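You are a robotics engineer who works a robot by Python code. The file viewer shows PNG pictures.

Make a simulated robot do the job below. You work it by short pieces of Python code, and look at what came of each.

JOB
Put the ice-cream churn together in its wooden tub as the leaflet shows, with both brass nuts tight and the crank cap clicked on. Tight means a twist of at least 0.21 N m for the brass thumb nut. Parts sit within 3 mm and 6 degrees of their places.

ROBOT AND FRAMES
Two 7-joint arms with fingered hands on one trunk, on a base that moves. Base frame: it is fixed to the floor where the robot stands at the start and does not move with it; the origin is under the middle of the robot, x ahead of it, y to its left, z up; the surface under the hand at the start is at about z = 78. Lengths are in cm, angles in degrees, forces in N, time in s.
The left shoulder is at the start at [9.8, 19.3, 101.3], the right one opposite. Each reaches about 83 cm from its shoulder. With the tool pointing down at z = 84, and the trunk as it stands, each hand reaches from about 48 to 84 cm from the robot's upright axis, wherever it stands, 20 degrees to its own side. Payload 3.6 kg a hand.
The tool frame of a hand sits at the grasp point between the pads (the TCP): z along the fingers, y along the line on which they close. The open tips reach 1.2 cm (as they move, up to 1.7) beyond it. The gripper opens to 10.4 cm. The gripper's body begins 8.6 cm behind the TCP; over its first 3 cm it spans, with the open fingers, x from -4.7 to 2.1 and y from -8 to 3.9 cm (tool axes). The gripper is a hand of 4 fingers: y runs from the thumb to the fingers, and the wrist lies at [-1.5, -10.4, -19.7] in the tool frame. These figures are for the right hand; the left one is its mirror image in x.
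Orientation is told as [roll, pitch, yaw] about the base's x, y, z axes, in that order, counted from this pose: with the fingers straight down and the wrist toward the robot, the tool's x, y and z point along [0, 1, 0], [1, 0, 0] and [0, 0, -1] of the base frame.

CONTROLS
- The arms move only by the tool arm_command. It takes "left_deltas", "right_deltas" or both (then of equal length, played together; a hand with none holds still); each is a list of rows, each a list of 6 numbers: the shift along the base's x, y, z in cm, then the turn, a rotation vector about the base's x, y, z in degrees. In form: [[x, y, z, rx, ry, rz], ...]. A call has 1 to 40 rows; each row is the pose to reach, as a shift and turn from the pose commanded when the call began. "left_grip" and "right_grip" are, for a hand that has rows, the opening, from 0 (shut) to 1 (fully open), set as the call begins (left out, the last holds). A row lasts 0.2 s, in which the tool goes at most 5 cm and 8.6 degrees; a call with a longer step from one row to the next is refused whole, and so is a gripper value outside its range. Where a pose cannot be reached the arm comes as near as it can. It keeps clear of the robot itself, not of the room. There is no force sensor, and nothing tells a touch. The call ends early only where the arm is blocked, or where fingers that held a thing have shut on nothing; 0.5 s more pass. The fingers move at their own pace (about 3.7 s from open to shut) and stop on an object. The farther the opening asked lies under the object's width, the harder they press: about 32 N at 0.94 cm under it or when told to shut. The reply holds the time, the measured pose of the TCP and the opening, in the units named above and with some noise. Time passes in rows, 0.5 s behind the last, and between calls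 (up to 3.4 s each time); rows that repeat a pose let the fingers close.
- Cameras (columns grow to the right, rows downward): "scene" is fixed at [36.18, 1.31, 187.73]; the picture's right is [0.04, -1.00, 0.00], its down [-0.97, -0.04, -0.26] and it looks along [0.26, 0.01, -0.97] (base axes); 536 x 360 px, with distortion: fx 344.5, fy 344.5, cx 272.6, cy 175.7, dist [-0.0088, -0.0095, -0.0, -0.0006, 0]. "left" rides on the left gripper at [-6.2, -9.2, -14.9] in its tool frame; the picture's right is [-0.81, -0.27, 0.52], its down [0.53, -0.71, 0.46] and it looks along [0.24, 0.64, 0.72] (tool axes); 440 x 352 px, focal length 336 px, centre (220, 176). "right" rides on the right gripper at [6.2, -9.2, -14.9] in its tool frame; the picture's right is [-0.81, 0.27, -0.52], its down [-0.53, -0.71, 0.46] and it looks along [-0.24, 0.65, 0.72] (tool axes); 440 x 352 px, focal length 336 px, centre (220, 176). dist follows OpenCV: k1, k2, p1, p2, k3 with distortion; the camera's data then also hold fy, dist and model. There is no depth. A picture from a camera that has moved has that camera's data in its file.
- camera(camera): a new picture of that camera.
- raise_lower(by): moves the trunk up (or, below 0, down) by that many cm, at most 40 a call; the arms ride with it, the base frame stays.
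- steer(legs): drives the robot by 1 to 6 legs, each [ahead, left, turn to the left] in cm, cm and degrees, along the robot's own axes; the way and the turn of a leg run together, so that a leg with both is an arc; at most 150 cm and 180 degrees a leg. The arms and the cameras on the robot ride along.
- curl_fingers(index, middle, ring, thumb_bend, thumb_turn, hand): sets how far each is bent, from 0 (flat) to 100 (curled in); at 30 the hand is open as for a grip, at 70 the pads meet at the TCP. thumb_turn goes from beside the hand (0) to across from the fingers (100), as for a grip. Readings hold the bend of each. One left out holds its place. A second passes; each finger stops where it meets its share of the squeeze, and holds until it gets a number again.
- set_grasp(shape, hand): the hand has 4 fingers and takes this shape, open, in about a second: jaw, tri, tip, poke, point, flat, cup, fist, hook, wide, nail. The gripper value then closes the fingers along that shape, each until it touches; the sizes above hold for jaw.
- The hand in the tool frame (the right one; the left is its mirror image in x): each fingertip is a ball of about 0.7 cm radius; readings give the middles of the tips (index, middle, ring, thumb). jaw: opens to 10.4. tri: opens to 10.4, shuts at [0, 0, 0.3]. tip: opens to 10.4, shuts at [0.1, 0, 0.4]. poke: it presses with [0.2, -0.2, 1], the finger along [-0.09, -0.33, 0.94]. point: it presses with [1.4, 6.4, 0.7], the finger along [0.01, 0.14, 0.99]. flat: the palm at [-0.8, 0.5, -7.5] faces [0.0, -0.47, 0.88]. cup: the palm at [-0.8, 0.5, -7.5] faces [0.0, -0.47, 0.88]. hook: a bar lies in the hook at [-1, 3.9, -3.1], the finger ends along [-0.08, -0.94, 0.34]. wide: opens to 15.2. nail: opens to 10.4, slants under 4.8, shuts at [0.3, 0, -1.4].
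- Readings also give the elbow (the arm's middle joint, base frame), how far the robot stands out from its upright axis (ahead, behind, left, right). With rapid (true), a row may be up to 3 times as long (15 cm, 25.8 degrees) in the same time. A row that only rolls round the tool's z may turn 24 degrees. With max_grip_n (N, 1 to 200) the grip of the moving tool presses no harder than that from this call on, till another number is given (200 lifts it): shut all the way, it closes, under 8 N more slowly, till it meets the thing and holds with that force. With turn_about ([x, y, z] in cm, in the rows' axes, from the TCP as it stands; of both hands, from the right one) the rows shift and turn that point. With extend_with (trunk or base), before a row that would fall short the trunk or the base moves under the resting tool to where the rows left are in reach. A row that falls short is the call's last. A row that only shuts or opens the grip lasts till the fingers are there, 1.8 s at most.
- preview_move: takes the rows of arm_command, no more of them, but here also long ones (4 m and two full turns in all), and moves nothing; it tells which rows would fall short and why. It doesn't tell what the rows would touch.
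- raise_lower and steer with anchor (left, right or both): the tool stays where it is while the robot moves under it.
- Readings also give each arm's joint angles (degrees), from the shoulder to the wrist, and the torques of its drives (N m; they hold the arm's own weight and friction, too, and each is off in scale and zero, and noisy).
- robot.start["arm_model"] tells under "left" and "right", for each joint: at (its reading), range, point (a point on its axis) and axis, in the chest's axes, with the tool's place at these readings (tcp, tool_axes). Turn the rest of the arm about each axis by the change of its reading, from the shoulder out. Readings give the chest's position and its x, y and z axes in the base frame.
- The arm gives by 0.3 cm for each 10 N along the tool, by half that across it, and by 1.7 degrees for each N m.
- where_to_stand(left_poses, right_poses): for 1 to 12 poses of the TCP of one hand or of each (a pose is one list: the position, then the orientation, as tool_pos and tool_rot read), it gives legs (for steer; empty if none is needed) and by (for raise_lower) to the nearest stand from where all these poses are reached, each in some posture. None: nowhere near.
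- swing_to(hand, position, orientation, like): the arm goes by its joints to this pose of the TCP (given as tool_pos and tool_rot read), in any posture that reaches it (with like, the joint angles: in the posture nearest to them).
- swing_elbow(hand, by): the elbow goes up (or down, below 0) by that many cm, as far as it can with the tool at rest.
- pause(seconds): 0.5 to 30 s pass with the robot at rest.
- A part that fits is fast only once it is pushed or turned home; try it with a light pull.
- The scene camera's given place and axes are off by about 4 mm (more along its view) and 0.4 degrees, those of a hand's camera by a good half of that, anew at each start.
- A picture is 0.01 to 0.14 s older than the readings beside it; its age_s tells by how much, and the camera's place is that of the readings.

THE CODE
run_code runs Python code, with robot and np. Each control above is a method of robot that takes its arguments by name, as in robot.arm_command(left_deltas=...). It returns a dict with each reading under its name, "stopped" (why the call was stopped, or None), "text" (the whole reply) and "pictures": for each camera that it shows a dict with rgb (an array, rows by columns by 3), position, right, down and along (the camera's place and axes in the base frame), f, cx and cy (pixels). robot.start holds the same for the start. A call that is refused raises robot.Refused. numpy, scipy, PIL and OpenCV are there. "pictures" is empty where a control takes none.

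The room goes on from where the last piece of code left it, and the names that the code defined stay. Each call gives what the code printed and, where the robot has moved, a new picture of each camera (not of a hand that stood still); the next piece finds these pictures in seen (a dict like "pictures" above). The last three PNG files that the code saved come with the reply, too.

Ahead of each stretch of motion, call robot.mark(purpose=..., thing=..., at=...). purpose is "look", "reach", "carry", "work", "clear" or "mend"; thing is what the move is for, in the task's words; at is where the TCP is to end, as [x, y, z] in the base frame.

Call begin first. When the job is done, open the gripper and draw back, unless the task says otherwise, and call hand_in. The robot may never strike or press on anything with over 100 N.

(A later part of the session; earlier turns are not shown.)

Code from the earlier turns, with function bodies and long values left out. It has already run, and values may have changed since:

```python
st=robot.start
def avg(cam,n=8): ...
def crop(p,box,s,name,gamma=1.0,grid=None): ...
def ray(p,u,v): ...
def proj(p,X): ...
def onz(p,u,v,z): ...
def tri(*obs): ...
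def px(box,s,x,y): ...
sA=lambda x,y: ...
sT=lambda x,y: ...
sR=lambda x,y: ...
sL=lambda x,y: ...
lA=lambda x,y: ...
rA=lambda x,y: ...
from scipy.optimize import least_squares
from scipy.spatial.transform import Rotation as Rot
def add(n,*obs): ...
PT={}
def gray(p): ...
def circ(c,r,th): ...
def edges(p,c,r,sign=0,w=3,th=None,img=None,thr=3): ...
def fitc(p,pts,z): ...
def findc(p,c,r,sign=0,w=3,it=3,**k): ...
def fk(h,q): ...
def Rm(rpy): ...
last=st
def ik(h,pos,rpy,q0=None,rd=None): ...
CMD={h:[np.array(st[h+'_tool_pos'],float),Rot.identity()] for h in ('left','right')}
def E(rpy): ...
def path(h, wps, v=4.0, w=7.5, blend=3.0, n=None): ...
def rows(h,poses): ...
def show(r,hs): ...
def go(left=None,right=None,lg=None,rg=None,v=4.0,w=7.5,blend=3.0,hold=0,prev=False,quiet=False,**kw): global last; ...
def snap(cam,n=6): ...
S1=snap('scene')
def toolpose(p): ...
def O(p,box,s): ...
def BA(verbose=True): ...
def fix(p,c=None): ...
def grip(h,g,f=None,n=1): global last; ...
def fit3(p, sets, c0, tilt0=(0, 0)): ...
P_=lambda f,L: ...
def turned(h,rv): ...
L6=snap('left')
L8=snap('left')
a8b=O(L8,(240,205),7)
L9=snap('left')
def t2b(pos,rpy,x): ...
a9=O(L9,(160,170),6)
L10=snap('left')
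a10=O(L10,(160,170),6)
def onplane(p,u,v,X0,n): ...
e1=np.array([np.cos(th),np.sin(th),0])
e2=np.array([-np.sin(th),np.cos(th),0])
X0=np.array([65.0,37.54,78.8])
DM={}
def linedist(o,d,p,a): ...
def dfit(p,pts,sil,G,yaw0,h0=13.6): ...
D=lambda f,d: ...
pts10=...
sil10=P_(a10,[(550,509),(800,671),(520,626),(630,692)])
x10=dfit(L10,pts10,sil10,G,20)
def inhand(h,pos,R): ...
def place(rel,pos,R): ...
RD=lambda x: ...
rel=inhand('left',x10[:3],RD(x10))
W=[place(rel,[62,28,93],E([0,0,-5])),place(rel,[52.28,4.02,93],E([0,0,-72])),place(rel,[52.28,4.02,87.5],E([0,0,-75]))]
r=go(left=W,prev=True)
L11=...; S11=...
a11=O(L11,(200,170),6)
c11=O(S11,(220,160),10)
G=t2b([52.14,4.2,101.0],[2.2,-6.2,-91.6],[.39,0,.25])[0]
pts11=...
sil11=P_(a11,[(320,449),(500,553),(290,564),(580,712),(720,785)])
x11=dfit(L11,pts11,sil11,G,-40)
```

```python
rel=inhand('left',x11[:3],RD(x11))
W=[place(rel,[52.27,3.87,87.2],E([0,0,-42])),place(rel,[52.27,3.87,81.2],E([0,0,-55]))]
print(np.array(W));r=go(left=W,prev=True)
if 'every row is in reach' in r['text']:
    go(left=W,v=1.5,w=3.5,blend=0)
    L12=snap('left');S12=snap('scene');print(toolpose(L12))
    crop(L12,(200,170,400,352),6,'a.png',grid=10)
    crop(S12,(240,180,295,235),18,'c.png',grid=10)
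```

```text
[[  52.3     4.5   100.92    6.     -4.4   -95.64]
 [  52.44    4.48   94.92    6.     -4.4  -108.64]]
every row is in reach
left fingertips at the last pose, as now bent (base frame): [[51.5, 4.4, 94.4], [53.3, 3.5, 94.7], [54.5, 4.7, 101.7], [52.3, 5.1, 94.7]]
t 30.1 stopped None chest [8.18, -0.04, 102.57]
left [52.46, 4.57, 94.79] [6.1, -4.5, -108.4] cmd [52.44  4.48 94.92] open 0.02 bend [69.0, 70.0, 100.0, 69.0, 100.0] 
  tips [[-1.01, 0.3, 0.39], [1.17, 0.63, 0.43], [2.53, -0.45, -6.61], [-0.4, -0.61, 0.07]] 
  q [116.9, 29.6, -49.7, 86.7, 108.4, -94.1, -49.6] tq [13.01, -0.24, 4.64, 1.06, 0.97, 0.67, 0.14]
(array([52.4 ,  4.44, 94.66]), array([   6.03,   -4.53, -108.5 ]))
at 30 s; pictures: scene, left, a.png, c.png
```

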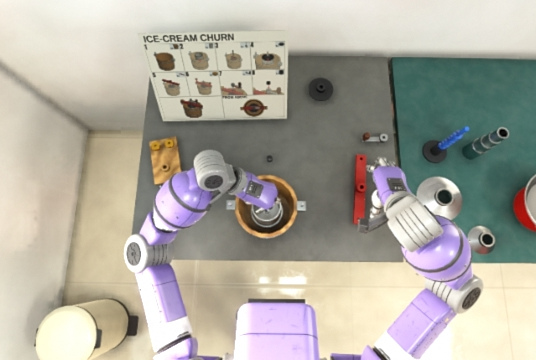

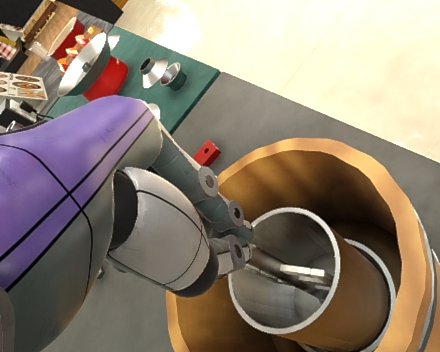

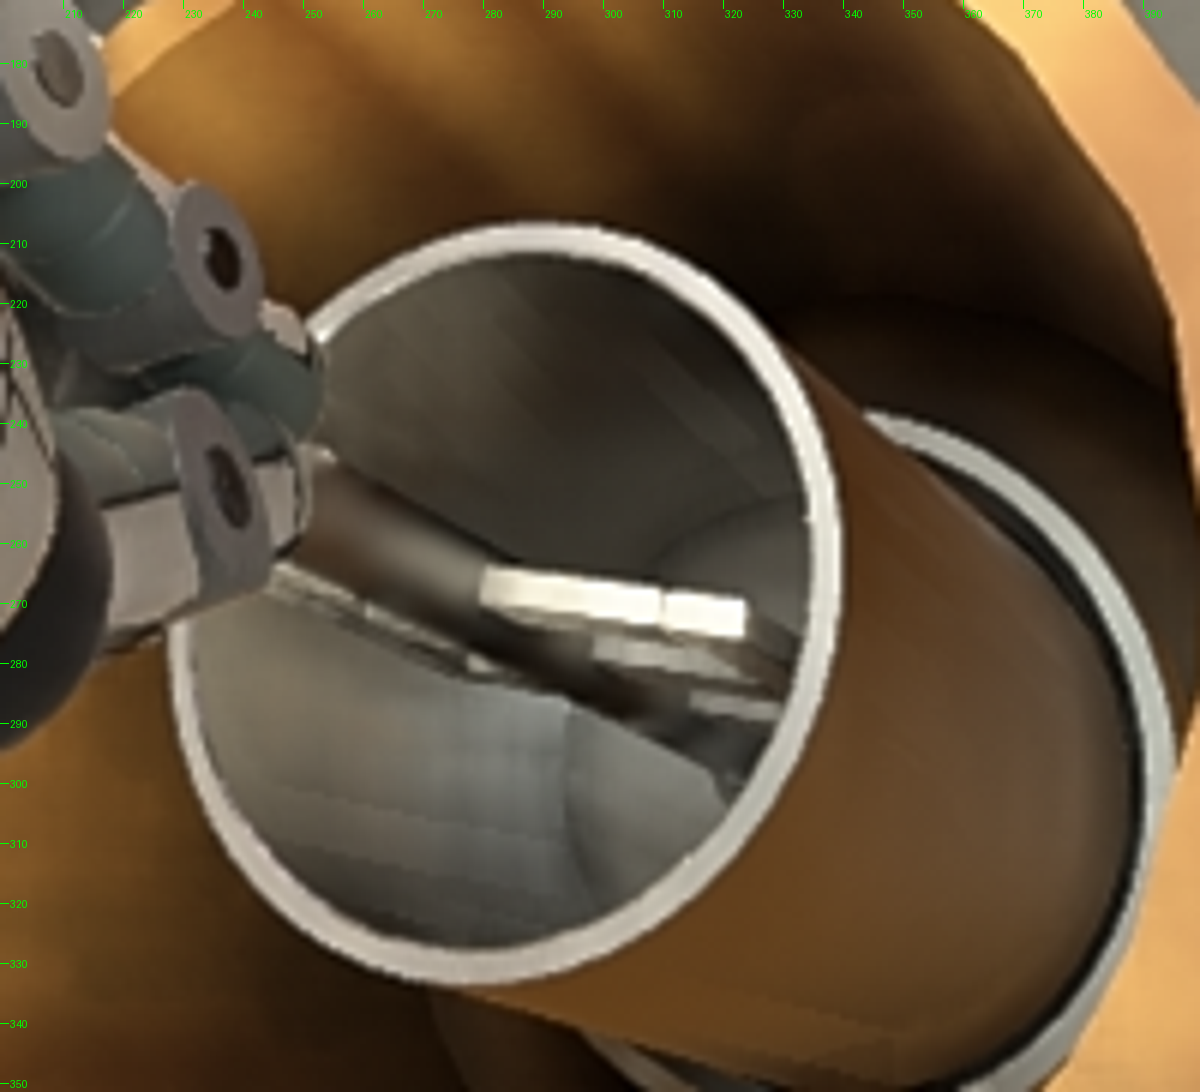

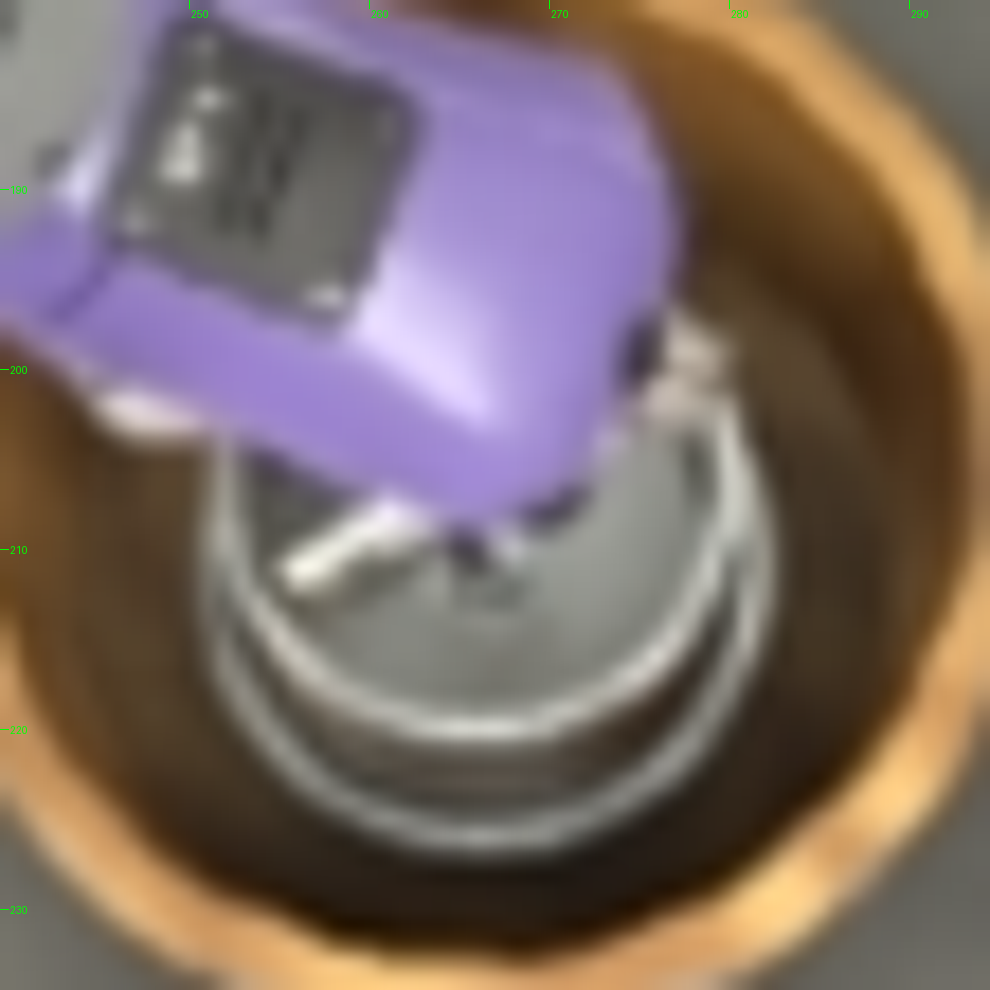

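```python
def carry(pa,pb,X):
    a,b=fix(pa),fix(pb);Ma=np.stack([a['right'],a['down'],a['along']],1);Mb=np.stack([b['right'],b['down'],b['along']],1)
    return b['position']+(Mb@Ma.T@(np.atleast_2d(X)-a['position']).T).T
print(carry(L11,L12,[x11[:3],x11[:3]+RD(x11).apply([0,0,13.6])]))
for z in (88.6,88.8,89): print(z,findc(L12,[52.3,4,z],4.2,-1,w=4,thr=8)[:3])
print(findc(L12,[52.3,4,80],5.0,-1,w=3,th=np.arange(50,170,4),thr=8)[:3])
c12=O(S12,(240,180),18);print(onz(fix(S12),*c12(468,540)[1:],81))
```

```text
[[52.3   4.21 81.16]
 [52.25  4.15 94.76]]
88.6 (array([52.08,  3.93,  4.26]), 0.005, 51)
88.8 (array([52.04,  4.06,  4.22]), 0.006, 51)
89 (array([52.  ,  4.19,  4.17]), 0.006, 51)
(array([51.96,  4.06,  4.88]), 0.005, 11)
[52.43  4.4  81.  ]
at 30 s; pictures: none, as the robot has not moved
```

```python
p=CMD['left'][0].copy()
go(left=[p+[-.22,-.25,-.4],p+[-.22,-.25,-2.0]],v=.5,blend=0)
L13=snap('left');S13=snap('scene');print(toolpose(L13))
crop(L13,(200,170,400,352),6,'a.png',grid=10)
print(carry(L11,L13,[x11[:3],x11[:3]+RD(x11).apply([0,0,13.6])]),findc(L13,[52.1,4,88.8],4.2,-1,w=4,thr=8)[:3])
```

```text
t 31.8 stopped None chest [8.2, 0.05, 102.42]
left [52.29, 4.09, 93.35] [6.3, -4.7, -108.4] cmd [52.22  4.23 92.92] open 0.02 bend [69.0, 70.0, 100.0, 68.0, 100.0] 
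  tips [[-1.01, 0.3, 0.39], [1.17, 0.63, 0.43], [2.53, -0.45, -6.61], [-0.39, -0.42, 0.07]] 
  q [115.8, 30.5, -51.2, 88.6, 108.2, -91.7, -49.8] tq [9.5, 0.89, 2.98, 0.64, -0.02, -0.11, 0.12]
(array([52.1 ,  4.1 , 93.32]), array([   6.25,   -4.61, -108.41]))
[[52.04  3.83 79.83]
 [51.95  3.81 93.43]] (array([52.07,  3.79,  4.3 ]), 0.005, 50)
at 32 s; pictures: scene, left, a.png
```

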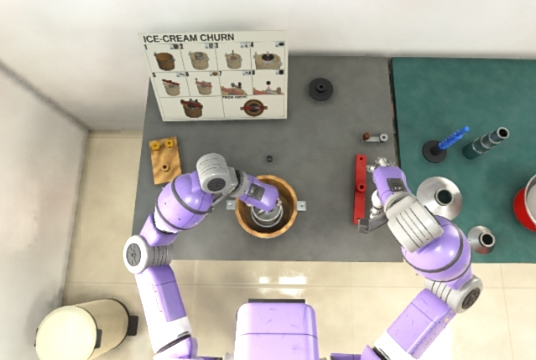

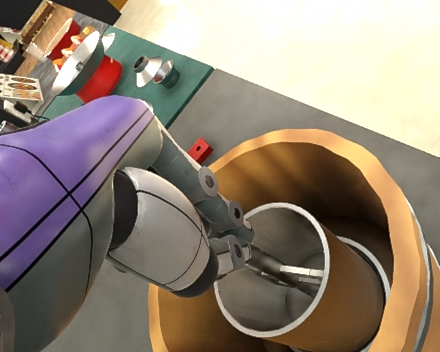

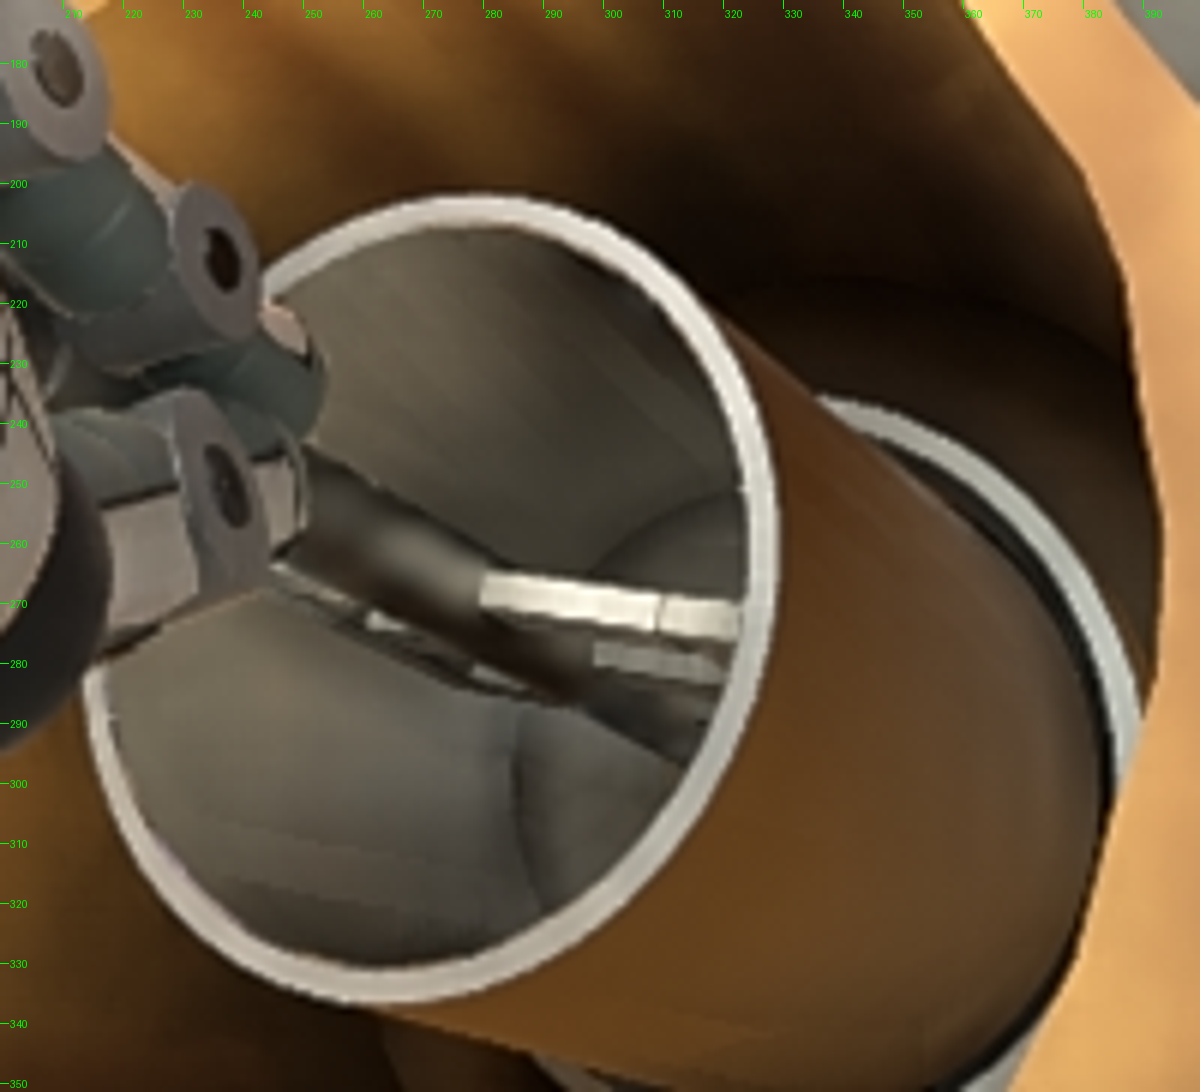

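```python
ax=RD(x11).apply([0,0,1])
for h in (0.3,0,-.3,-.6,-.9):
    c=x11[:3]+h*ax;print(h,[np.linalg.norm(onplane(*a11(*k),c,ax)-c).round(2) for k in [(786,762),(778,780),(760,792),(740,792)]])
for z in (79.5,80,80.5,81): print('sock top',z,findc(L11,[52.3,4,z],.9,1)[0],findc(L6,[52.3,4,z],.9,1)[0])
a6=O(L6,(165,165),4)
for z in (78.8,79.2,79.6): print('floor',z,fitc(L11,P_(a11,[(712,800),(688,850),(675,920),(682,1000),(712,1075)]),z)[0],[np.linalg.norm(onz(fix(L11),*a11(*k)[1:],z)[:2]-[52.25,3.85]).round(2) for k in [(712,800),(688,850),(675,920),(682,1000),(712,1075)]],[np.linalg.norm(onz(fix(L6),*a6(*k)[1:],z)[:2]-[52.25,4.0]).round(2) for k in [(515,580),(530,510),(535,668),(560,705)]])
for z in (88.6,88.8,89,89.2): print('rim',z,[findc(p,[52.2,4,z],4.2,-1,w=4,thr=8)[0] for p in (L6,L11,L13)])
```

```text
0.3 [np.float64(0.63), np.float64(0.64), np.float64(0.61), np.float64(0.57)]
0 [np.float64(0.49), np.float64(0.5), np.float64(0.51), np.float64(0.53)]
-0.3 [np.float64(0.35), np.float64(0.37), np.float64(0.44), np.float64(0.54)]
-0.6 [np.float64(0.22), np.float64(0.24), np.float64(0.41), np.float64(0.58)]
-0.9 [np.float64(0.13), np.float64(0.16), np.float64(0.42), np.float64(0.66)]
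sock top 79.5 [52.37  3.66  0.93] [52.42  4.05  0.93]
sock top 80 [52.28  3.83  0.92] [52.26  4.03  0.92]
sock top 80.5 [52.18  3.99  0.91] [52.1   4.02  0.91]
sock top 81 [52.08  4.15  0.89] [51.94  4.    0.9 ]
floor 78.8 [52.23  3.51  3.98] [np.float64(4.27), np.float64(4.22), np.float64(4.13), np.float64(4.04), np.float64(3.93)] [np.float64(4.02), np.float64(4.1), np.float64(4.02), np.float64(4.01)]
floor 79.2 [52.16  3.64  3.93] [np.float64(4.07), np.float64(4.03), np.float64(3.96), np.float64(3.89), np.float64(3.82)] [np.float64(3.87), np.float64(3.93), np.float64(3.91), np.float64(3.93)]
floor 79.6 [52.08  3.77  3.89] [np.float64(3.88), np.float64(3.84), np.float64(3.78), np.float64(3.75), np.float64(3.71)] [np.float64(3.72), np.float64(3.76), np.float64(3.81), np.float64(3.87)]
rim 88.6 [array([52.35,  4.04,  4.3 ]), array([52.28,  3.76,  4.28]), array([52.12,  3.65,  4.35])]
rim 88.8 [array([52.27,  4.03,  4.27]), array([52.23,  3.84,  4.24]), array([52.07,  3.79,  4.3 ])]
rim 89 [array([52.18,  4.02,  4.24]), array([52.18,  3.93,  4.21]), array([52.02,  3.93,  4.25])]
rim 89.2 [array([52.1 ,  4.01,  4.21]), array([52.13,  4.02,  4.18]), array([51.98,  4.07,  4.21])]
at 32 s; pictures: none, as the robot has not moved
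```

```python
p=CMD['left'][0].copy()
robot.mark(purpose='clear',thing='dasher',at=[52.5,6,102])
go(left=[p+[0,0,.35]],lg=0.35,hold=5)
go(left=[p+[0.2,0,6.5],[52.5,5,102,0,0,-90]],v=2.5,blend=1.5)
L14=snap('left');S14=snap('scene');print(toolpose(L14))
crop(L14,(200,150,440,352),5,'a.png',grid=10)
print(robot.where_to_stand(right_poses=[[96,-12.5,80,0,0,0],[96,-12.5,85,0,0,0]])['text'])
print(robot.where_to_stand(right_poses=[[96,-12.5,80,0,0,15],[52.3,4,100,0,0,60],[52.3,4,91,0,0,60]])['text'])
go(right=[[96,-12.5,80,0,0,0]],prev=True)
```

```text
t 33.5 stopped None chest [8.24, 0.05, 102.41]
left [52.19, 4.16, 93.24] [6.1, -4.4, -108.5] cmd [52.22  4.23 93.27] open 3.9 bend [56.0, 56.0, 95.0, 55.0, 100.0] 
  tips [[-0.72, 2.53, 0.38], [0.76, 2.61, 0.43], [2.42, -0.71, -5.47], [0.02, -2.7, 0.34]] 
  q [115.8, 30.5, -51.3, 88.6, 108.2, -91.9, -49.7] tq [12.09, -0.18, 4.19, 0.75, 0.71, 0.69, 0.17]
t 35.2 stopped None chest [8.2, 0.06, 102.52]
left [52.66, 4.96, 102.05] [-0.1, -0.1, -90.1] cmd [ 52.5   5.  102. ] open 3.78 bend [56.0, 56.0, 95.0, 55.0, 100.0] 
  tips [[-0.89, 2.39, 0.44], [0.94, 2.43, 0.35], [2.42, -0.71, -5.47], [0.02, -2.7, 0.34]] 
  q [129.3, 28.3, -52.8, 82.7, 107.7, -96.4, -27.9] tq [11.81, -0.19, 4.35, 0.49, 0.44, 0.78, 0.19]
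(array([ 52.48,   4.76, 101.76]), array([ -0.23,  -0.12, -90.06]))
legs: [[30.0, 0.0, 0.0]]
by: 0.0
legs: [[15.0, -7.5, 0.0], [0.0, 0.0, 30.0]]
by: -10.0
right hand would fall short: row 9, 10, 11, 12, 13, 14 (row 9: joint 7 at its end (1 is at the shoulder); short by 2.0 cm and 0.0 degrees; no clear posture reaches the last pose from here; it does with the base 20.0 cm ahead and 0.0 to the left; with extend_with the robot looks for a place from which the rows are in reach)
right fingertips at the last pose, as now bent (base frame): [[101.9, -11.9, 79.7], [102.0, -13.6, 79.6], [102.0, -15.3, 80.0], [90.2, -12.5, 79.8]]
at 35 s; pictures: scene, left, a.png
```

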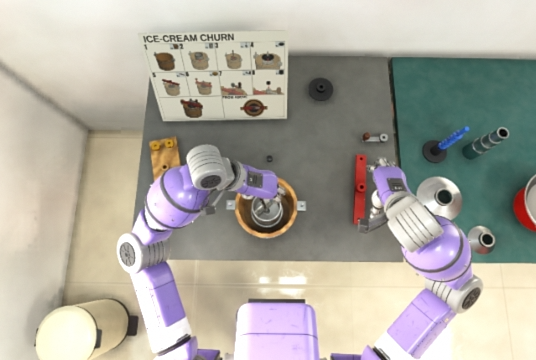

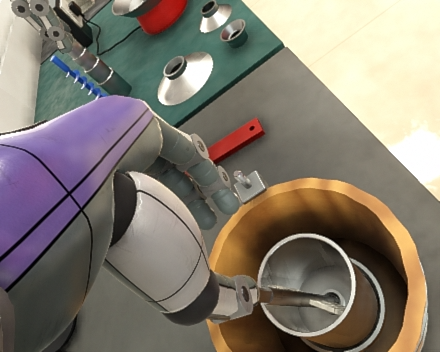

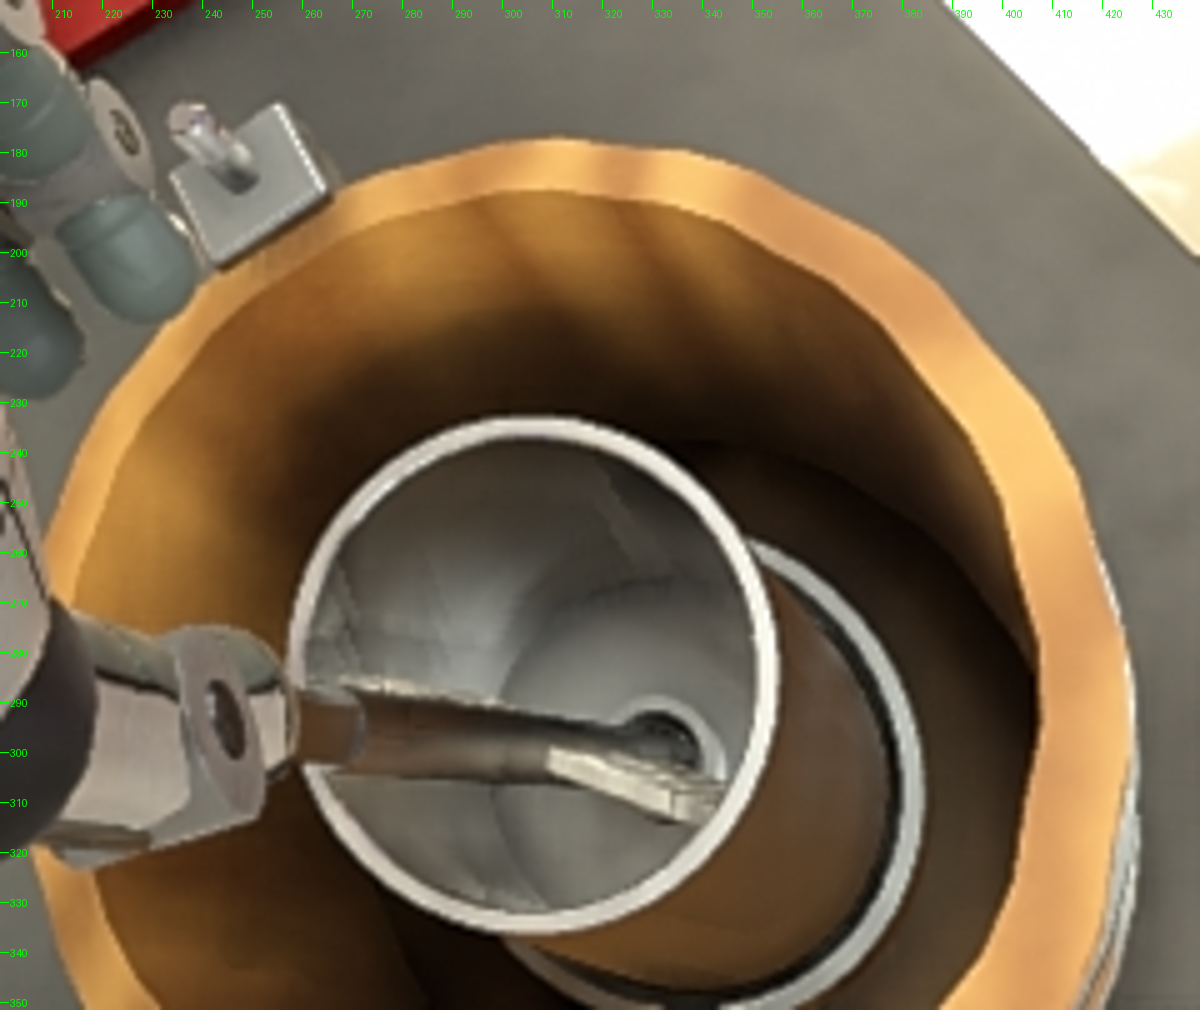

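```python
def camat(h,pos,rpy):
    p0=fix({**st['pictures'][h],'cam':h});R=E(rpy);q=dict(p0)
    q['position']=np.array(pos)+R.apply(p0['position']-np.array(st[h+'_tool_pos']))
    for k in('right','down','along'): q[k]=R.apply(p0[k])
    return q
T=[[54,5,97.5],[52.3,4,89],[51.8,14.1,93],[52.5,-6,93],[52.3,4,103]]
for pos,rpy in (([56,25,93],[0,-40,-70]),([58,25,93],[0,-45,-70]),([58,25,93],[-20,-45,-60]),([58,25,93],[20,-45,-85]),([58,25,93],[0,-50,-80])):
    q=camat('left',pos,rpy);print(pos,rpy,q['position'],proj(q,T).round(0).tolist(),ik('left',pos,rpy))
print('table edge',onz(fix(S1),270,260,78))
for dx in (14,16,18,20,22):
    for yaw in (-20,0,15):
        print(dx,yaw,ik('right',[96-dx,-12.5,79.8],[0,0,yaw]),ik('right',[96-dx,-12.5,85],[0,0,yaw])[:2])
for z in (101,91):
    for yaw in (10,30,45,60,75,90): print(z,yaw,ik('right',[52.3,4,z],[0,0,yaw]))
```

```text
[56, 25, 93] [0, -40, -70] [44.24 38.64 98.69] [[290.0, 84.0], [352.0, 143.0], [320.0, 142.0], [339.0, 90.0], [276.0, 23.0]] (array([ 78.,  53., -10.,  86., 122., -78., -55.]), 0.0, array([24., 44., 88.]))
[58, 25, 93] [0, -45, -70] [46.1  39.05 97.2 ] [[316.0, 85.0], [380.0, 147.0], [350.0, 137.0], [365.0, 98.0], [302.0, 25.0]] (array([ 79.,  49., -10.,  80., 123., -78., -59.]), 0.0, array([26., 43., 88.]))
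[58, 25, 93] [-20, -45, -60] [48.22 40.33 98.1 ] [[326.0, 114.0], [370.0, 187.0], [355.0, 170.0], [362.0, 137.0], [327.0, 54.0]] (array([ 87.,  49., -20.,  69., 131., -83., -54.]), 0.0, array([28., 42., 90.]))
[58, 25, 93] [20, -45, -85] [45.54 39.05 95.01] [[291.0, 80.0], [370.0, 123.0], [330.0, 116.0], [346.0, 81.0], [264.0, 27.0]] (array([ 75.,  44.,   0.,  84., 117., -80., -69.]), 0.0, array([26., 41., 85.]))
[58, 25, 93] [0, -50, -80] [48.66 41.2  95.68] [[296.0, 119.0], [356.0, 176.0], [334.0, 156.0], [337.0, 137.0], [282.0, 66.0]] (array([ 87.,  46., -15.,  66., 131., -89., -68.]), 0.0, array([29., 41., 89.]))
table edge [37.29  2.33 78.  ]
14 -20 (array([ 122.,   -3.,  -58.,   11., -146.,   57., -140.]), 1.5, array([ 41., -15., 100.])) (array([ 127.,   -3.,  -61.,   11., -140.,   61., -142.]), 1.51)
14 0 (array([ 122.,   -1.,  -49.,   11., -139.,   52., -168.]), 1.16, array([ 41., -17., 100.])) (array([ 126.,   -1.,  -46.,   11., -140.,   57., -169.]), 1.17)
14 15 (array([ 127.,   10.,  -98.,   28.,  -90.,   45., -172.]), 2.07, array([ 41., -22., 101.])) (array([ 131.,   10.,  -96.,   28.,  -90.,   49., -172.]), 2.12)
16 -20 (array([ 123.,   -4.,  -62.,   11., -142.,   61., -141.]), 0.18, array([ 41., -15., 100.])) (array([ 128.,   -4.,  -62.,   11., -139.,   65., -143.]), 0.22)
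16 0 (array([ 121.,    4.,  -63.,   22., -128.,   58., -162.]), 0.0, array([ 41., -19.,  99.])) (array([ 126.,    4.,  -62.,   20., -127.,   62., -164.]), 0.0)
16 15 (array([ 127.,   12.,  -97.,   32.,  -90.,   48., -172.]), 0.92, array([ 41., -23., 101.])) (array([ 132.,   13.,  -95.,   32.,  -90.,   53., -172.]), 1.0)
18 -20 (array([ 119.,    8.,  -68.,   38., -139.,   71., -129.]), 0.0, array([ 41., -21.,  98.])) (array([ 124.,    8.,  -67.,   38., -137.,   75., -132.]), 0.0)
18 0 (array([ 117.,   13.,  -64.,   43., -131.,   64., -152.]), 0.0, array([ 40., -24.,  97.])) (array([ 122.,   13.,  -63.,   42., -129.,   69., -154.]), 0.0)
18 15 (array([ 120.,   15.,  -74.,   38., -110.,   57., -172.]), 0.0, array([ 41., -25.,  98.])) (array([ 127.,   15.,  -79.,   38., -104.,   60., -172.]), 0.01)
20 -20 (array([ 116.,   14.,  -68.,   51., -141.,   76., -125.]), 0.0, array([ 40., -24.,  96.])) (array([ 121.,   14.,  -67.,   51., -138.,   80., -127.]), 0.0)
20 0 (array([ 114.,   18.,  -64.,   54., -133.,   68., -147.]), 0.0, array([ 40., -27.,  96.])) (array([ 119.,   18.,  -63.,   54., -131.,   73., -148.]), 0.0)
20 15 (array([ 113.,   19.,  -60.,   51., -124.,   64., -168.]), 0.0, array([ 40., -27.,  95.])) (array([ 118.,   19.,  -59.,   51., -123.,   70., -168.]), 0.0)
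22 -20 (array([ 114.,   18.,  -67.,   61., -142.,   80., -121.]), 0.0, array([ 40., -26.,  96.])) (array([ 119.,   17.,  -66.,   61., -139.,   85., -123.]), 0.0)
22 0 (array([ 112.,   22.,  -64.,   64., -134.,   72., -143.]), 0.0, array([ 39., -29.,  95.])) (array([ 117.,   22.,  -62.,   63., -131.,   76., -144.]), 0.0)
22 15 (array([ 111.,   23.,  -60.,   61., -125.,   67., -163.]), 0.0, array([ 39., -29.,  95.])) (array([ 116.,   23.,  -59.,   61., -123.,   72., -163.]), 0.0)
101 10 (array([ 131.,   13.,  -58.,  101., -118.,  111., -115.]), 0.0, array([ 41., -24., 105.]))
101 30 (array([ 129.,   16.,  -54.,  101., -112.,  102., -135.]), 0.0, array([ 40., -26., 104.]))
101 45 (array([ 126.,   17.,  -51.,   98., -106.,   97., -151.]), 0.0, array([ 40., -26., 103.]))
101 60 (array([ 124.,   17.,  -48.,   94., -100.,   95., -168.]), 0.0, array([ 40., -26., 102.]))
101 75 (array([ 130.,   22.,  -57.,   96.,  -90.,   86., -172.]), 2.88, array([ 40., -29., 104.]))
101 90 (array([ 129.,   22.,  -56.,   99.,  -90.,   86., -172.]), 6.89, array([ 40., -29., 104.]))
91 10 (array([ 124.,   18.,  -68.,  110., -123.,  101., -109.]), 0.0, array([ 40., -26., 101.]))
91 30 (array([ 119.,   22.,  -63.,  110., -119.,   93., -131.]), 0.0, array([ 40., -28.,  98.]))
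91 45 (array([ 115.,   22.,  -57.,  108., -114.,   89., -149.]), 0.0, array([ 39., -29.,  96.]))
91 60 (array([ 117.,   24.,  -59.,  103., -103.,   82., -167.]), 0.0, array([ 39., -30.,  97.]))
91 75 (array([ 132.,   30.,  -79.,  104.,  -90.,   65., -172.]), 2.53, array([ 38., -32., 104.]))
91 90 (array([ 140.,   31.,  -89.,  109.,  -90.,   56., -172.]), 6.4, array([ 37., -33., 108.]))
at 35 s; pictures: none, as the robot has not moved
```

```python
WL=[[55,19,102,-10,-25,-72],[58,25,94,-20,-45,-60]];WR=[[67,-14,100,0,0,0],[77,-12.5,87,0,0,0]]
r=go(left=WL,right=WR,prev=True)
if 'every row is in reach' in r['text']:
    robot.mark(purpose='reach',thing='lid',at=[96,-12.5,79.8])
    robot.set_grasp(shape='tri',hand='right')
    go(left=WL,right=WR,v=3.5,w=6,blend=6,rg=0.6)
    print(last['stands out'])
    L15=snap('left');R15=snap('right');S15=snap('scene');print(toolpose(L15),toolpose(R15))
    crop(L15,(220,40,440,300),4.5,'a.png',grid=10)
    crop(S15,(240,180,295,235),18,'b.png',grid=10)
    crop(R15,(0,0,440,352),2.5,'c.png',grid=20,gamma=.7)
```

```text
every row is in reach
left fingertips at the last pose, as now bent (base frame): [[58.1, 22.9, 95.7], [59.8, 23.3, 95.3], [59.9, 30.1, 96.6], [57.1, 26.4, 91.9]]
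right fingertips at the last pose, as now bent (base frame): [[82.9, -11.9, 86.7], [83.0, -13.6, 86.6], [83.0, -15.3, 87.0], [71.2, -12.5, 86.8]]
t 38.8 stopped None chest [8.19, 0.07, 102.54]
left [58.03, 24.96, 94.05] [-20.0, -45.0, -59.8] cmd [58. 25. 94.] open 3.78 bend [56.0, 56.0, 95.0, 55.0, 100.0] 
  tips [[-0.89, 2.39, 0.44], [0.94, 2.43, 0.35], [2.42, -0.71, -5.47], [0.02, -2.7, 0.34]] 
  q [89.5, 52.1, -25.4, 69.5, 135.5, -80.5, -54.4] tq [10.21, 5.79, 3.57, 2.74, 1.27, 0.44, 0.17]
right [77.0, -12.43, 86.9] [0.0, 0.1, 0.0] cmd [ 77.  -12.5  87. ] open 6.18 bend [46.0, 46.0, 95.0, 46.0, 100.0] 
  tips [[0.79, 3.78, 0.43], [-0.84, 3.83, 0.39], [-2.53, -0.75, -5.49], [-0.03, -3.94, 0.36]] 
  q [125.5, 16.1, -71.3, 47.0, -122.1, 69.7, -149.5] tq [29.43, 0.1, 2.96, 2.41, -0.37, -0.63, 0.21]
[84.0, 29.3, 53.1, 32.7]
(array([57.96, 24.81, 94.03]), array([-19.89, -45.14, -59.93])) (array([ 77.04, -12.24,  86.92]), array([0.06, 0.09, 0.1 ]))
at 39 s; pictures: scene, right, left, a.png, b.png, c.png
```

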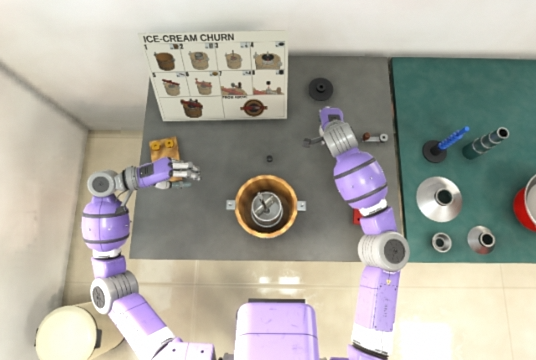

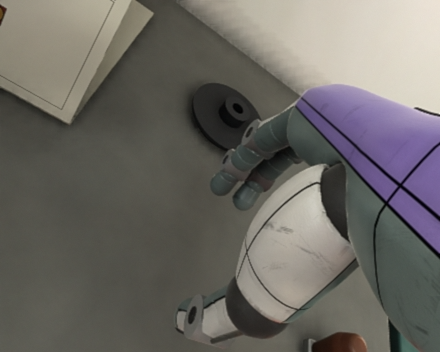

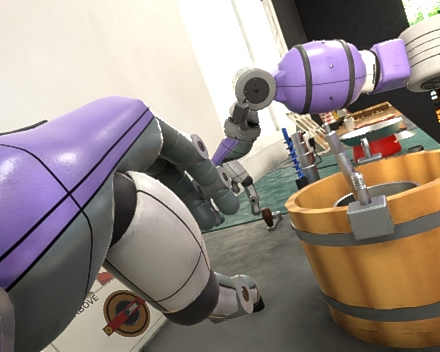

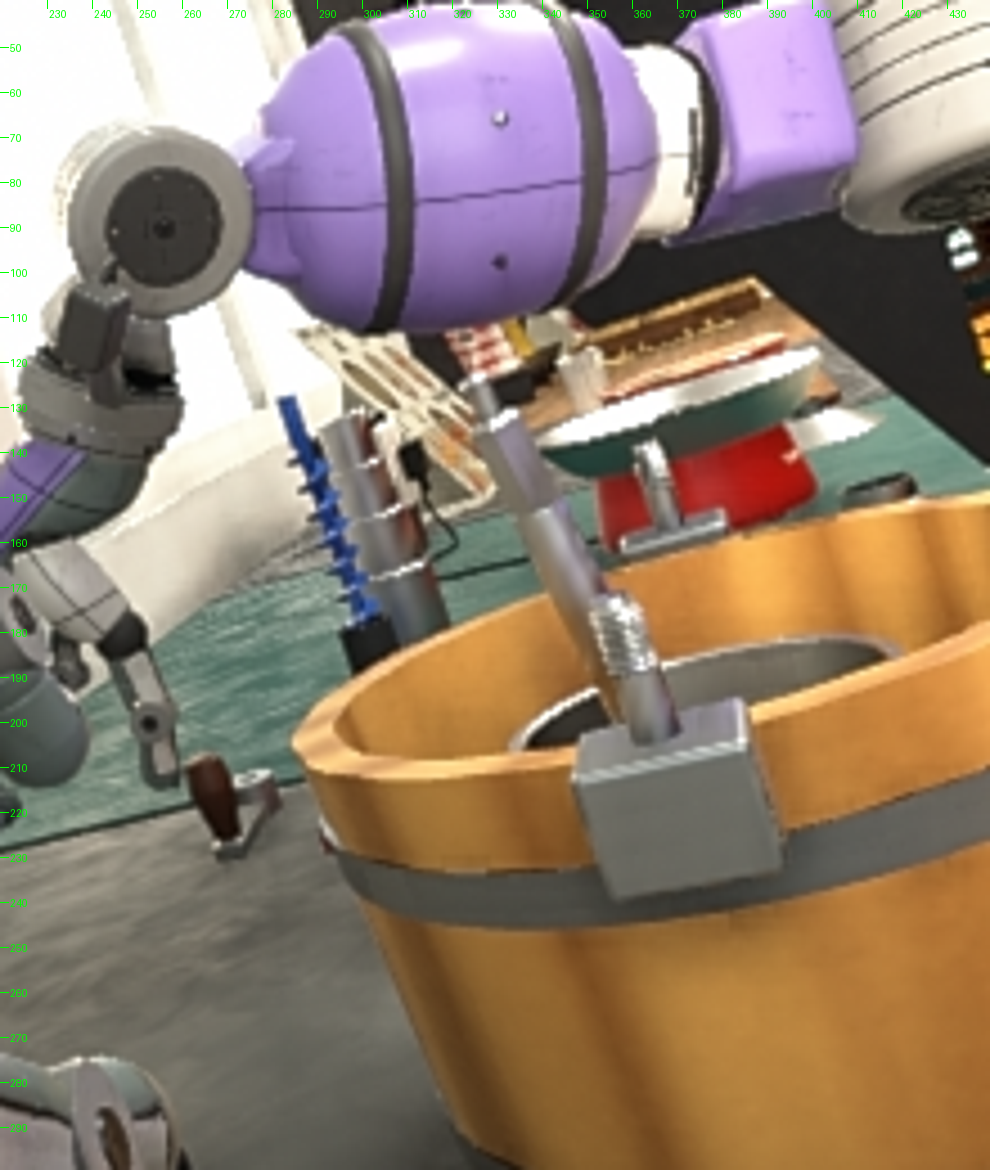

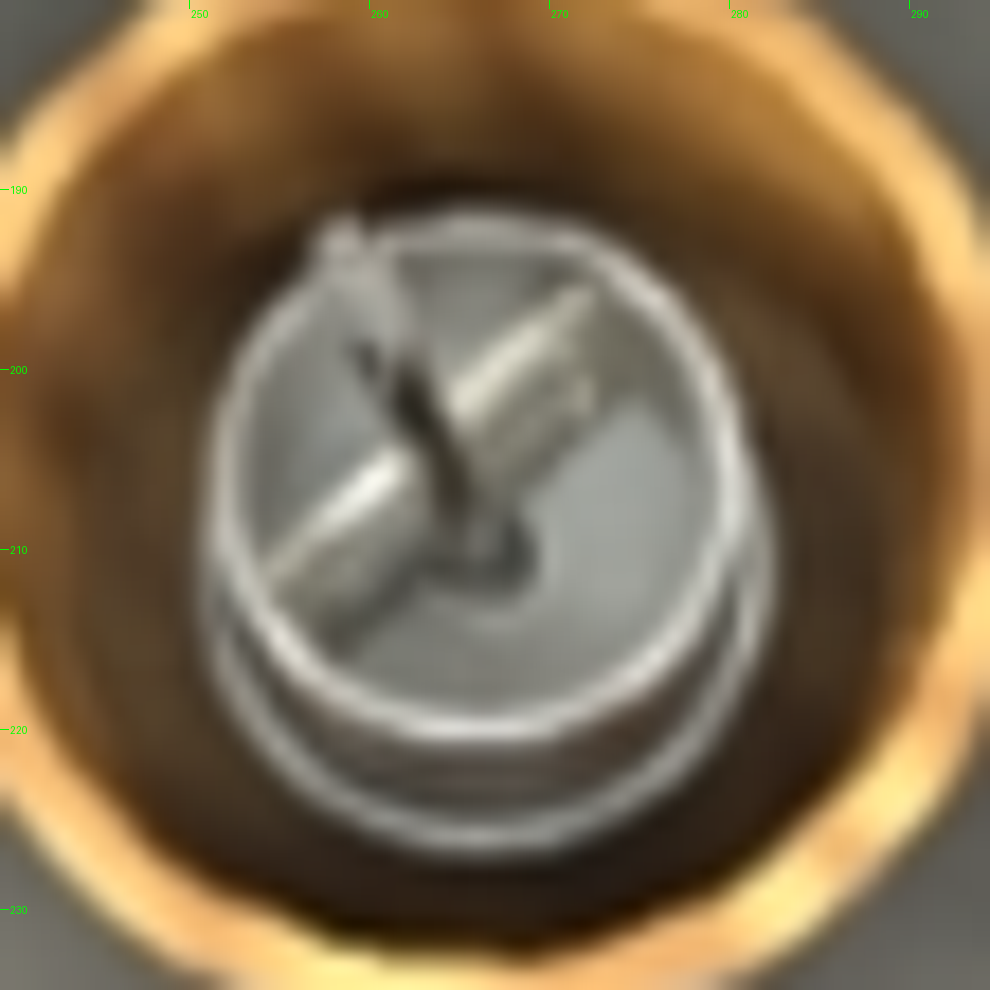

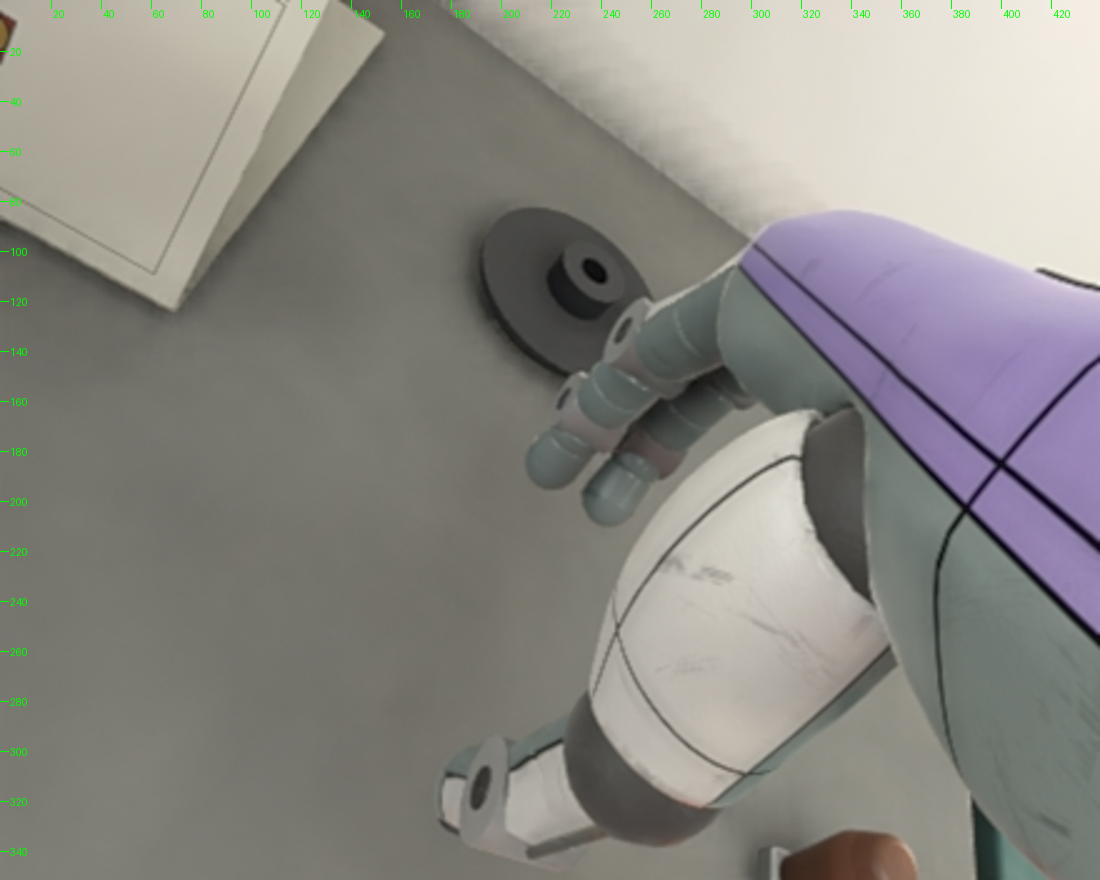

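```python
a15=O(L15,(220,40),4.5);b15=O(S15,(240,180),18);c15=O(R15,(0,0),2.5)
add('pin',a15(471,378),b15(343,238));add('studL',a15(612,597));add('studR',a15(647,444));add('lug1',a15(573,772));add('lug2',a15(753,742));add('lug3',a15(745,697))
add('lid',c15(595,271));add('leafi',c15(156,273));add('leafc',c15(175,312))
r=robot.steer(legs=[[19,0,0]]);last=r;print(r['stopped'],r['robot x, y, heading']);show(r,['left','right'])
R16=snap('right');L16=snap('left');print(toolpose(R16),toolpose(L16))
crop(R16,(100,160,300,352),5,'a.png',grid=10,gamma=.6)
BA(['pin','studL','studR','lid']);print(proj(fix(R16),PT['lid']))
```

```text
None [19.37, -0.03, -0.3]
t 40.6 stopped None chest [27.56, -0.11, 102.45]
left [77.28, 24.72, 93.91] [-20.0, -44.8, -60.1] cmd [58. 25. 94.] open 3.78 bend [56.0, 56.0, 95.0, 55.0, 100.0] 
  tips [[-0.89, 2.39, 0.44], [0.94, 2.43, 0.35], [2.42, -0.71, -5.47], [0.02, -2.7, 0.34]] 
  q [89.6, 52.1, -25.5, 69.6, 135.4, -80.5, -54.2] tq [9.96, 6.13, 3.82, 3.03, 1.41, 0.44, 0.13]
right [96.38, -12.67, 86.94] [-0.1, 0.0, -0.2] cmd [ 77.  -12.5  87. ] open 6.18 bend [46.0, 46.0, 95.0, 46.0, 100.0] 
  tips [[0.79, 3.78, 0.43], [-0.84, 3.83, 0.39], [-2.53, -0.75, -5.49], [-0.03, -3.94, 0.36]] 
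  q [125.5, 16.2, -71.3, 47.3, -122.2, 69.8, -149.3] tq [29.68, -0.19, 3.0, 2.14, -0.28, -0.62, 0.06]
(array([ 96.25, -12.6 ,  86.88]), array([ 0.07,  0.02, -0.15])) (array([77.26, 24.5 , 94.  ]), array([-19.99, -44.8 , -60.1 ]))
studL [51.83 14.2  93.92] [0.08 0.09 0.15] [0.2, 0.6, 0.8, 0.3, 0.4]
lid [ 95.84 -12.33  80.5 ] [0.29 0.17 0.27] [0.1, 0.2, 0.1, 0.2, 0.1]
studR [52.48 -5.92 93.84] [0.1  0.1  0.18] [0.3, 0.3, 0.1, 0.3, 0.6, 0.2]
pin [54.29  6.06 97.73] [0.1  0.13 0.18] [0.2, 0.2]
{'scene': array([-0.03,  0.13,  0.44, -0.64, -0.17, -0.2 ]), 'left': array([-0.09, -0.27, -0.2 ,  0.19, -0.12,  0.05]), 'right': array([-0.11, -0.01,  0.31,  0.03, -0.05,  0.05])} 34.02544395242382
[[162.53 275.64]]
at 41 s; pictures: scene, right, left, a.png
```

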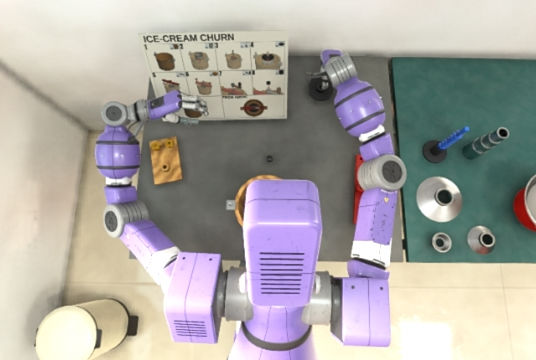

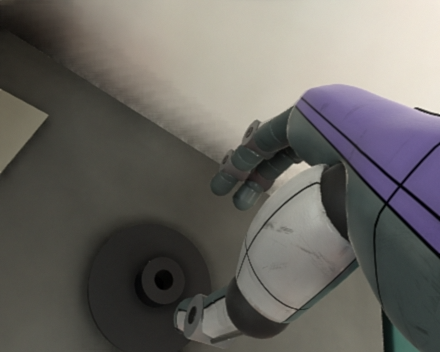

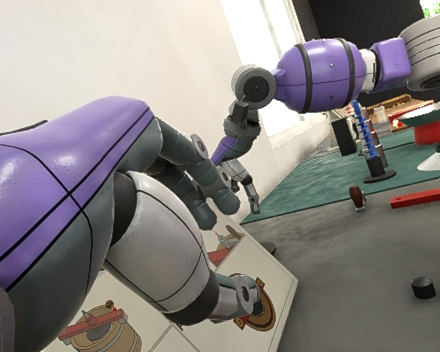

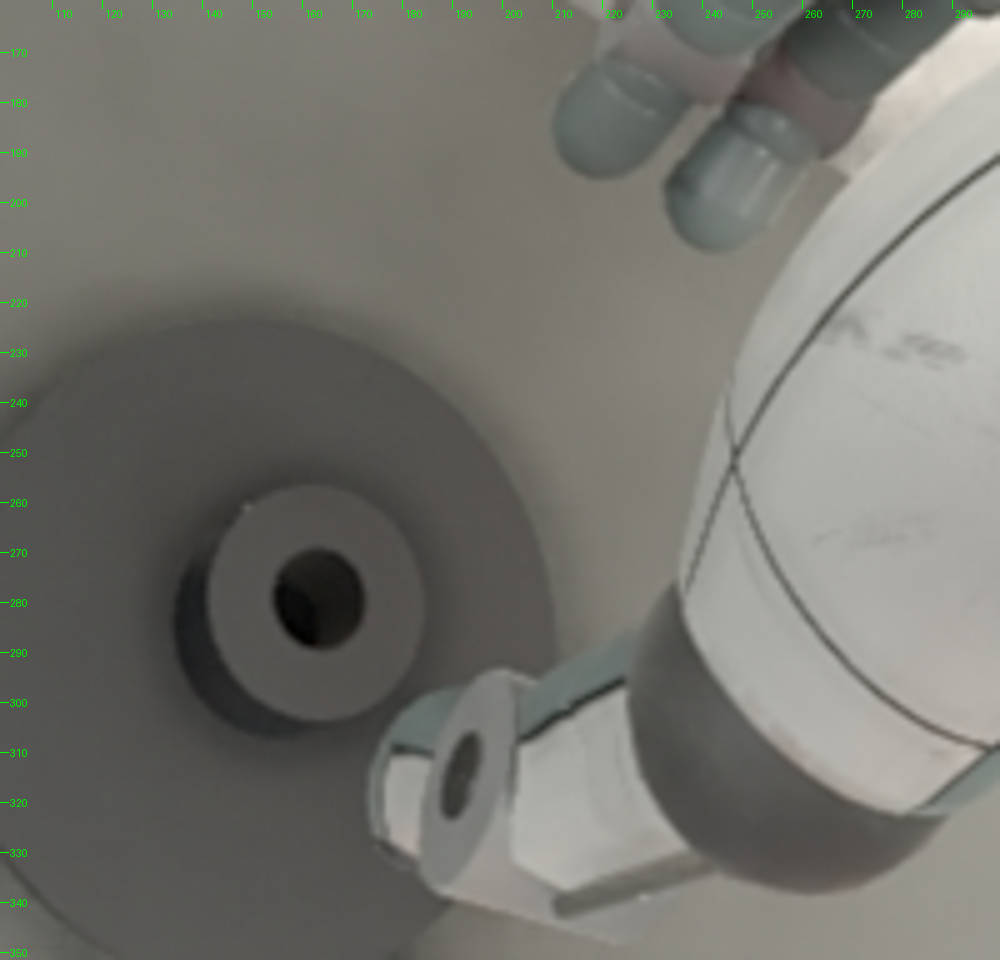

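```python
def sync(h,p):
    t,e_=toolpose(p);CMD[h]=[(t+np.array(last[h+'_tool_pos']))/2,E((e_+np.array(last[h+'_tool_rot']))/2)];print(h,CMD[h][0],CMD[h][1].as_euler('xyz',degrees=True))
sync('right',R16);sync('left',L16)
a16=O(R16,(100,160),5);add('lid',a16(319,598))
BA(['pin','studL','studR','lid']);print(R16['own'],R15['own'])
c=PT['lid'];print('hole',findc(R16,c,.7,1)[:3],'boss',fitc(R16,P_(a16,[(207,595),(235,520),(315,485),(390,520),(424,600),(400,685),(320,721),(240,680)]),c[2]))
for z in (78.6,78.8,79,79.2): print(z,[np.linalg.norm(onz(fix(R16),*a16(*k)[1:],z)[:2]-c[:2]).round(2) for k in [(174,620),(200,700),(265,737)]],[np.linalg.norm(onz(fix(R16),*a16(*k)[1:],z)[:2]-c[:2]).round(2) for k in [(555,640),(520,490),(420,370),(230,318),(50,400),(100,955)]],[np.linalg.norm(onz(fix(R15),*c15(*k)[1:],z)[:2]-c[:2]).round(2) for k in [(548,280),(565,308),(590,319)]])
print(proj(fix(R16),t2b(CMD['right'][0],[0,0,-.2],[[0.79,3.78,0.43],[-0.84,3.83,0.39]])),a16(605,126)[1:],a16(716,198)[1:])
```

```text
right [ 96.32 -12.64  86.91] [-0.01  0.01 -0.17]
left [77.27 24.61 93.95] [-19.99 -44.8  -60.1 ]
studL [51.81 14.19 93.92] [0.08 0.09 0.15] [0.2, 0.6, 0.8, 0.3, 0.4]
lid [ 95.64 -12.32  80.62] [0.2  0.15 0.25] [0.2, 0.1, 0.1, 0.1, 0.3, 0.2]
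studR [52.45 -5.92 93.85] [0.09 0.1  0.18] [0.3, 0.3, 0.1, 0.3, 0.6, 0.2]
pin [54.27  6.05 97.73] [0.1  0.13 0.18] [0.1, 0.1]
{'scene': array([ 0.02,  0.12,  0.54, -0.66, -0.2 , -0.16]), 'left': array([-0.08, -0.25, -0.21,  0.23, -0.11,  0.07]), 'right': array([-0.16, -0.03,  0.3 ,  0.  , -0.04,  0.08])} 34.77883106307314
[-0.02 -0.04  0.01  0.03 -0.02  0.01] [ 0.02  0.06  0.   -0.07  0.03 -0.01]
hole (array([ 95.64, -12.34,   0.65]), 0.001, 60) boss (array([ 95.63, -12.35,   1.51]), 0.009, 8)
78.6 [np.float64(1.25), np.float64(1.25), np.float64(1.38)] [np.float64(4.71), np.float64(4.84), np.float64(4.84), np.float64(4.6), np.float64(4.35), np.float64(4.38)] [np.float64(1.23), np.float64(0.61), np.float64(1.2)]
78.8 [np.float64(1.31), np.float64(1.32), np.float64(1.42)] [np.float64(4.59), np.float64(4.71), np.float64(4.72), np.float64(4.53), np.float64(4.33), np.float64(4.41)] [np.float64(1.25), np.float64(0.85), np.float64(1.22)]
79 [np.float64(1.38), np.float64(1.4), np.float64(1.45)] [np.float64(4.47), np.float64(4.58), np.float64(4.6), np.float64(4.46), np.float64(4.32), np.float64(4.45)] [np.float64(1.31), np.float64(1.09), np.float64(1.28)]
79.2 [np.float64(1.44), np.float64(1.47), np.float64(1.49)] [np.float64(4.35), np.float64(4.44), np.float64(4.48), np.float64(4.38), np.float64(4.31), np.float64(4.49)] [np.float64(1.42), np.float64(1.33), np.float64(1.38)]
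[[222.8  185.72]
 [244.7  198.69]] (220.5, 184.7) (242.7, 199.1)
at 41 s; pictures: none, as the robot has not moved
```

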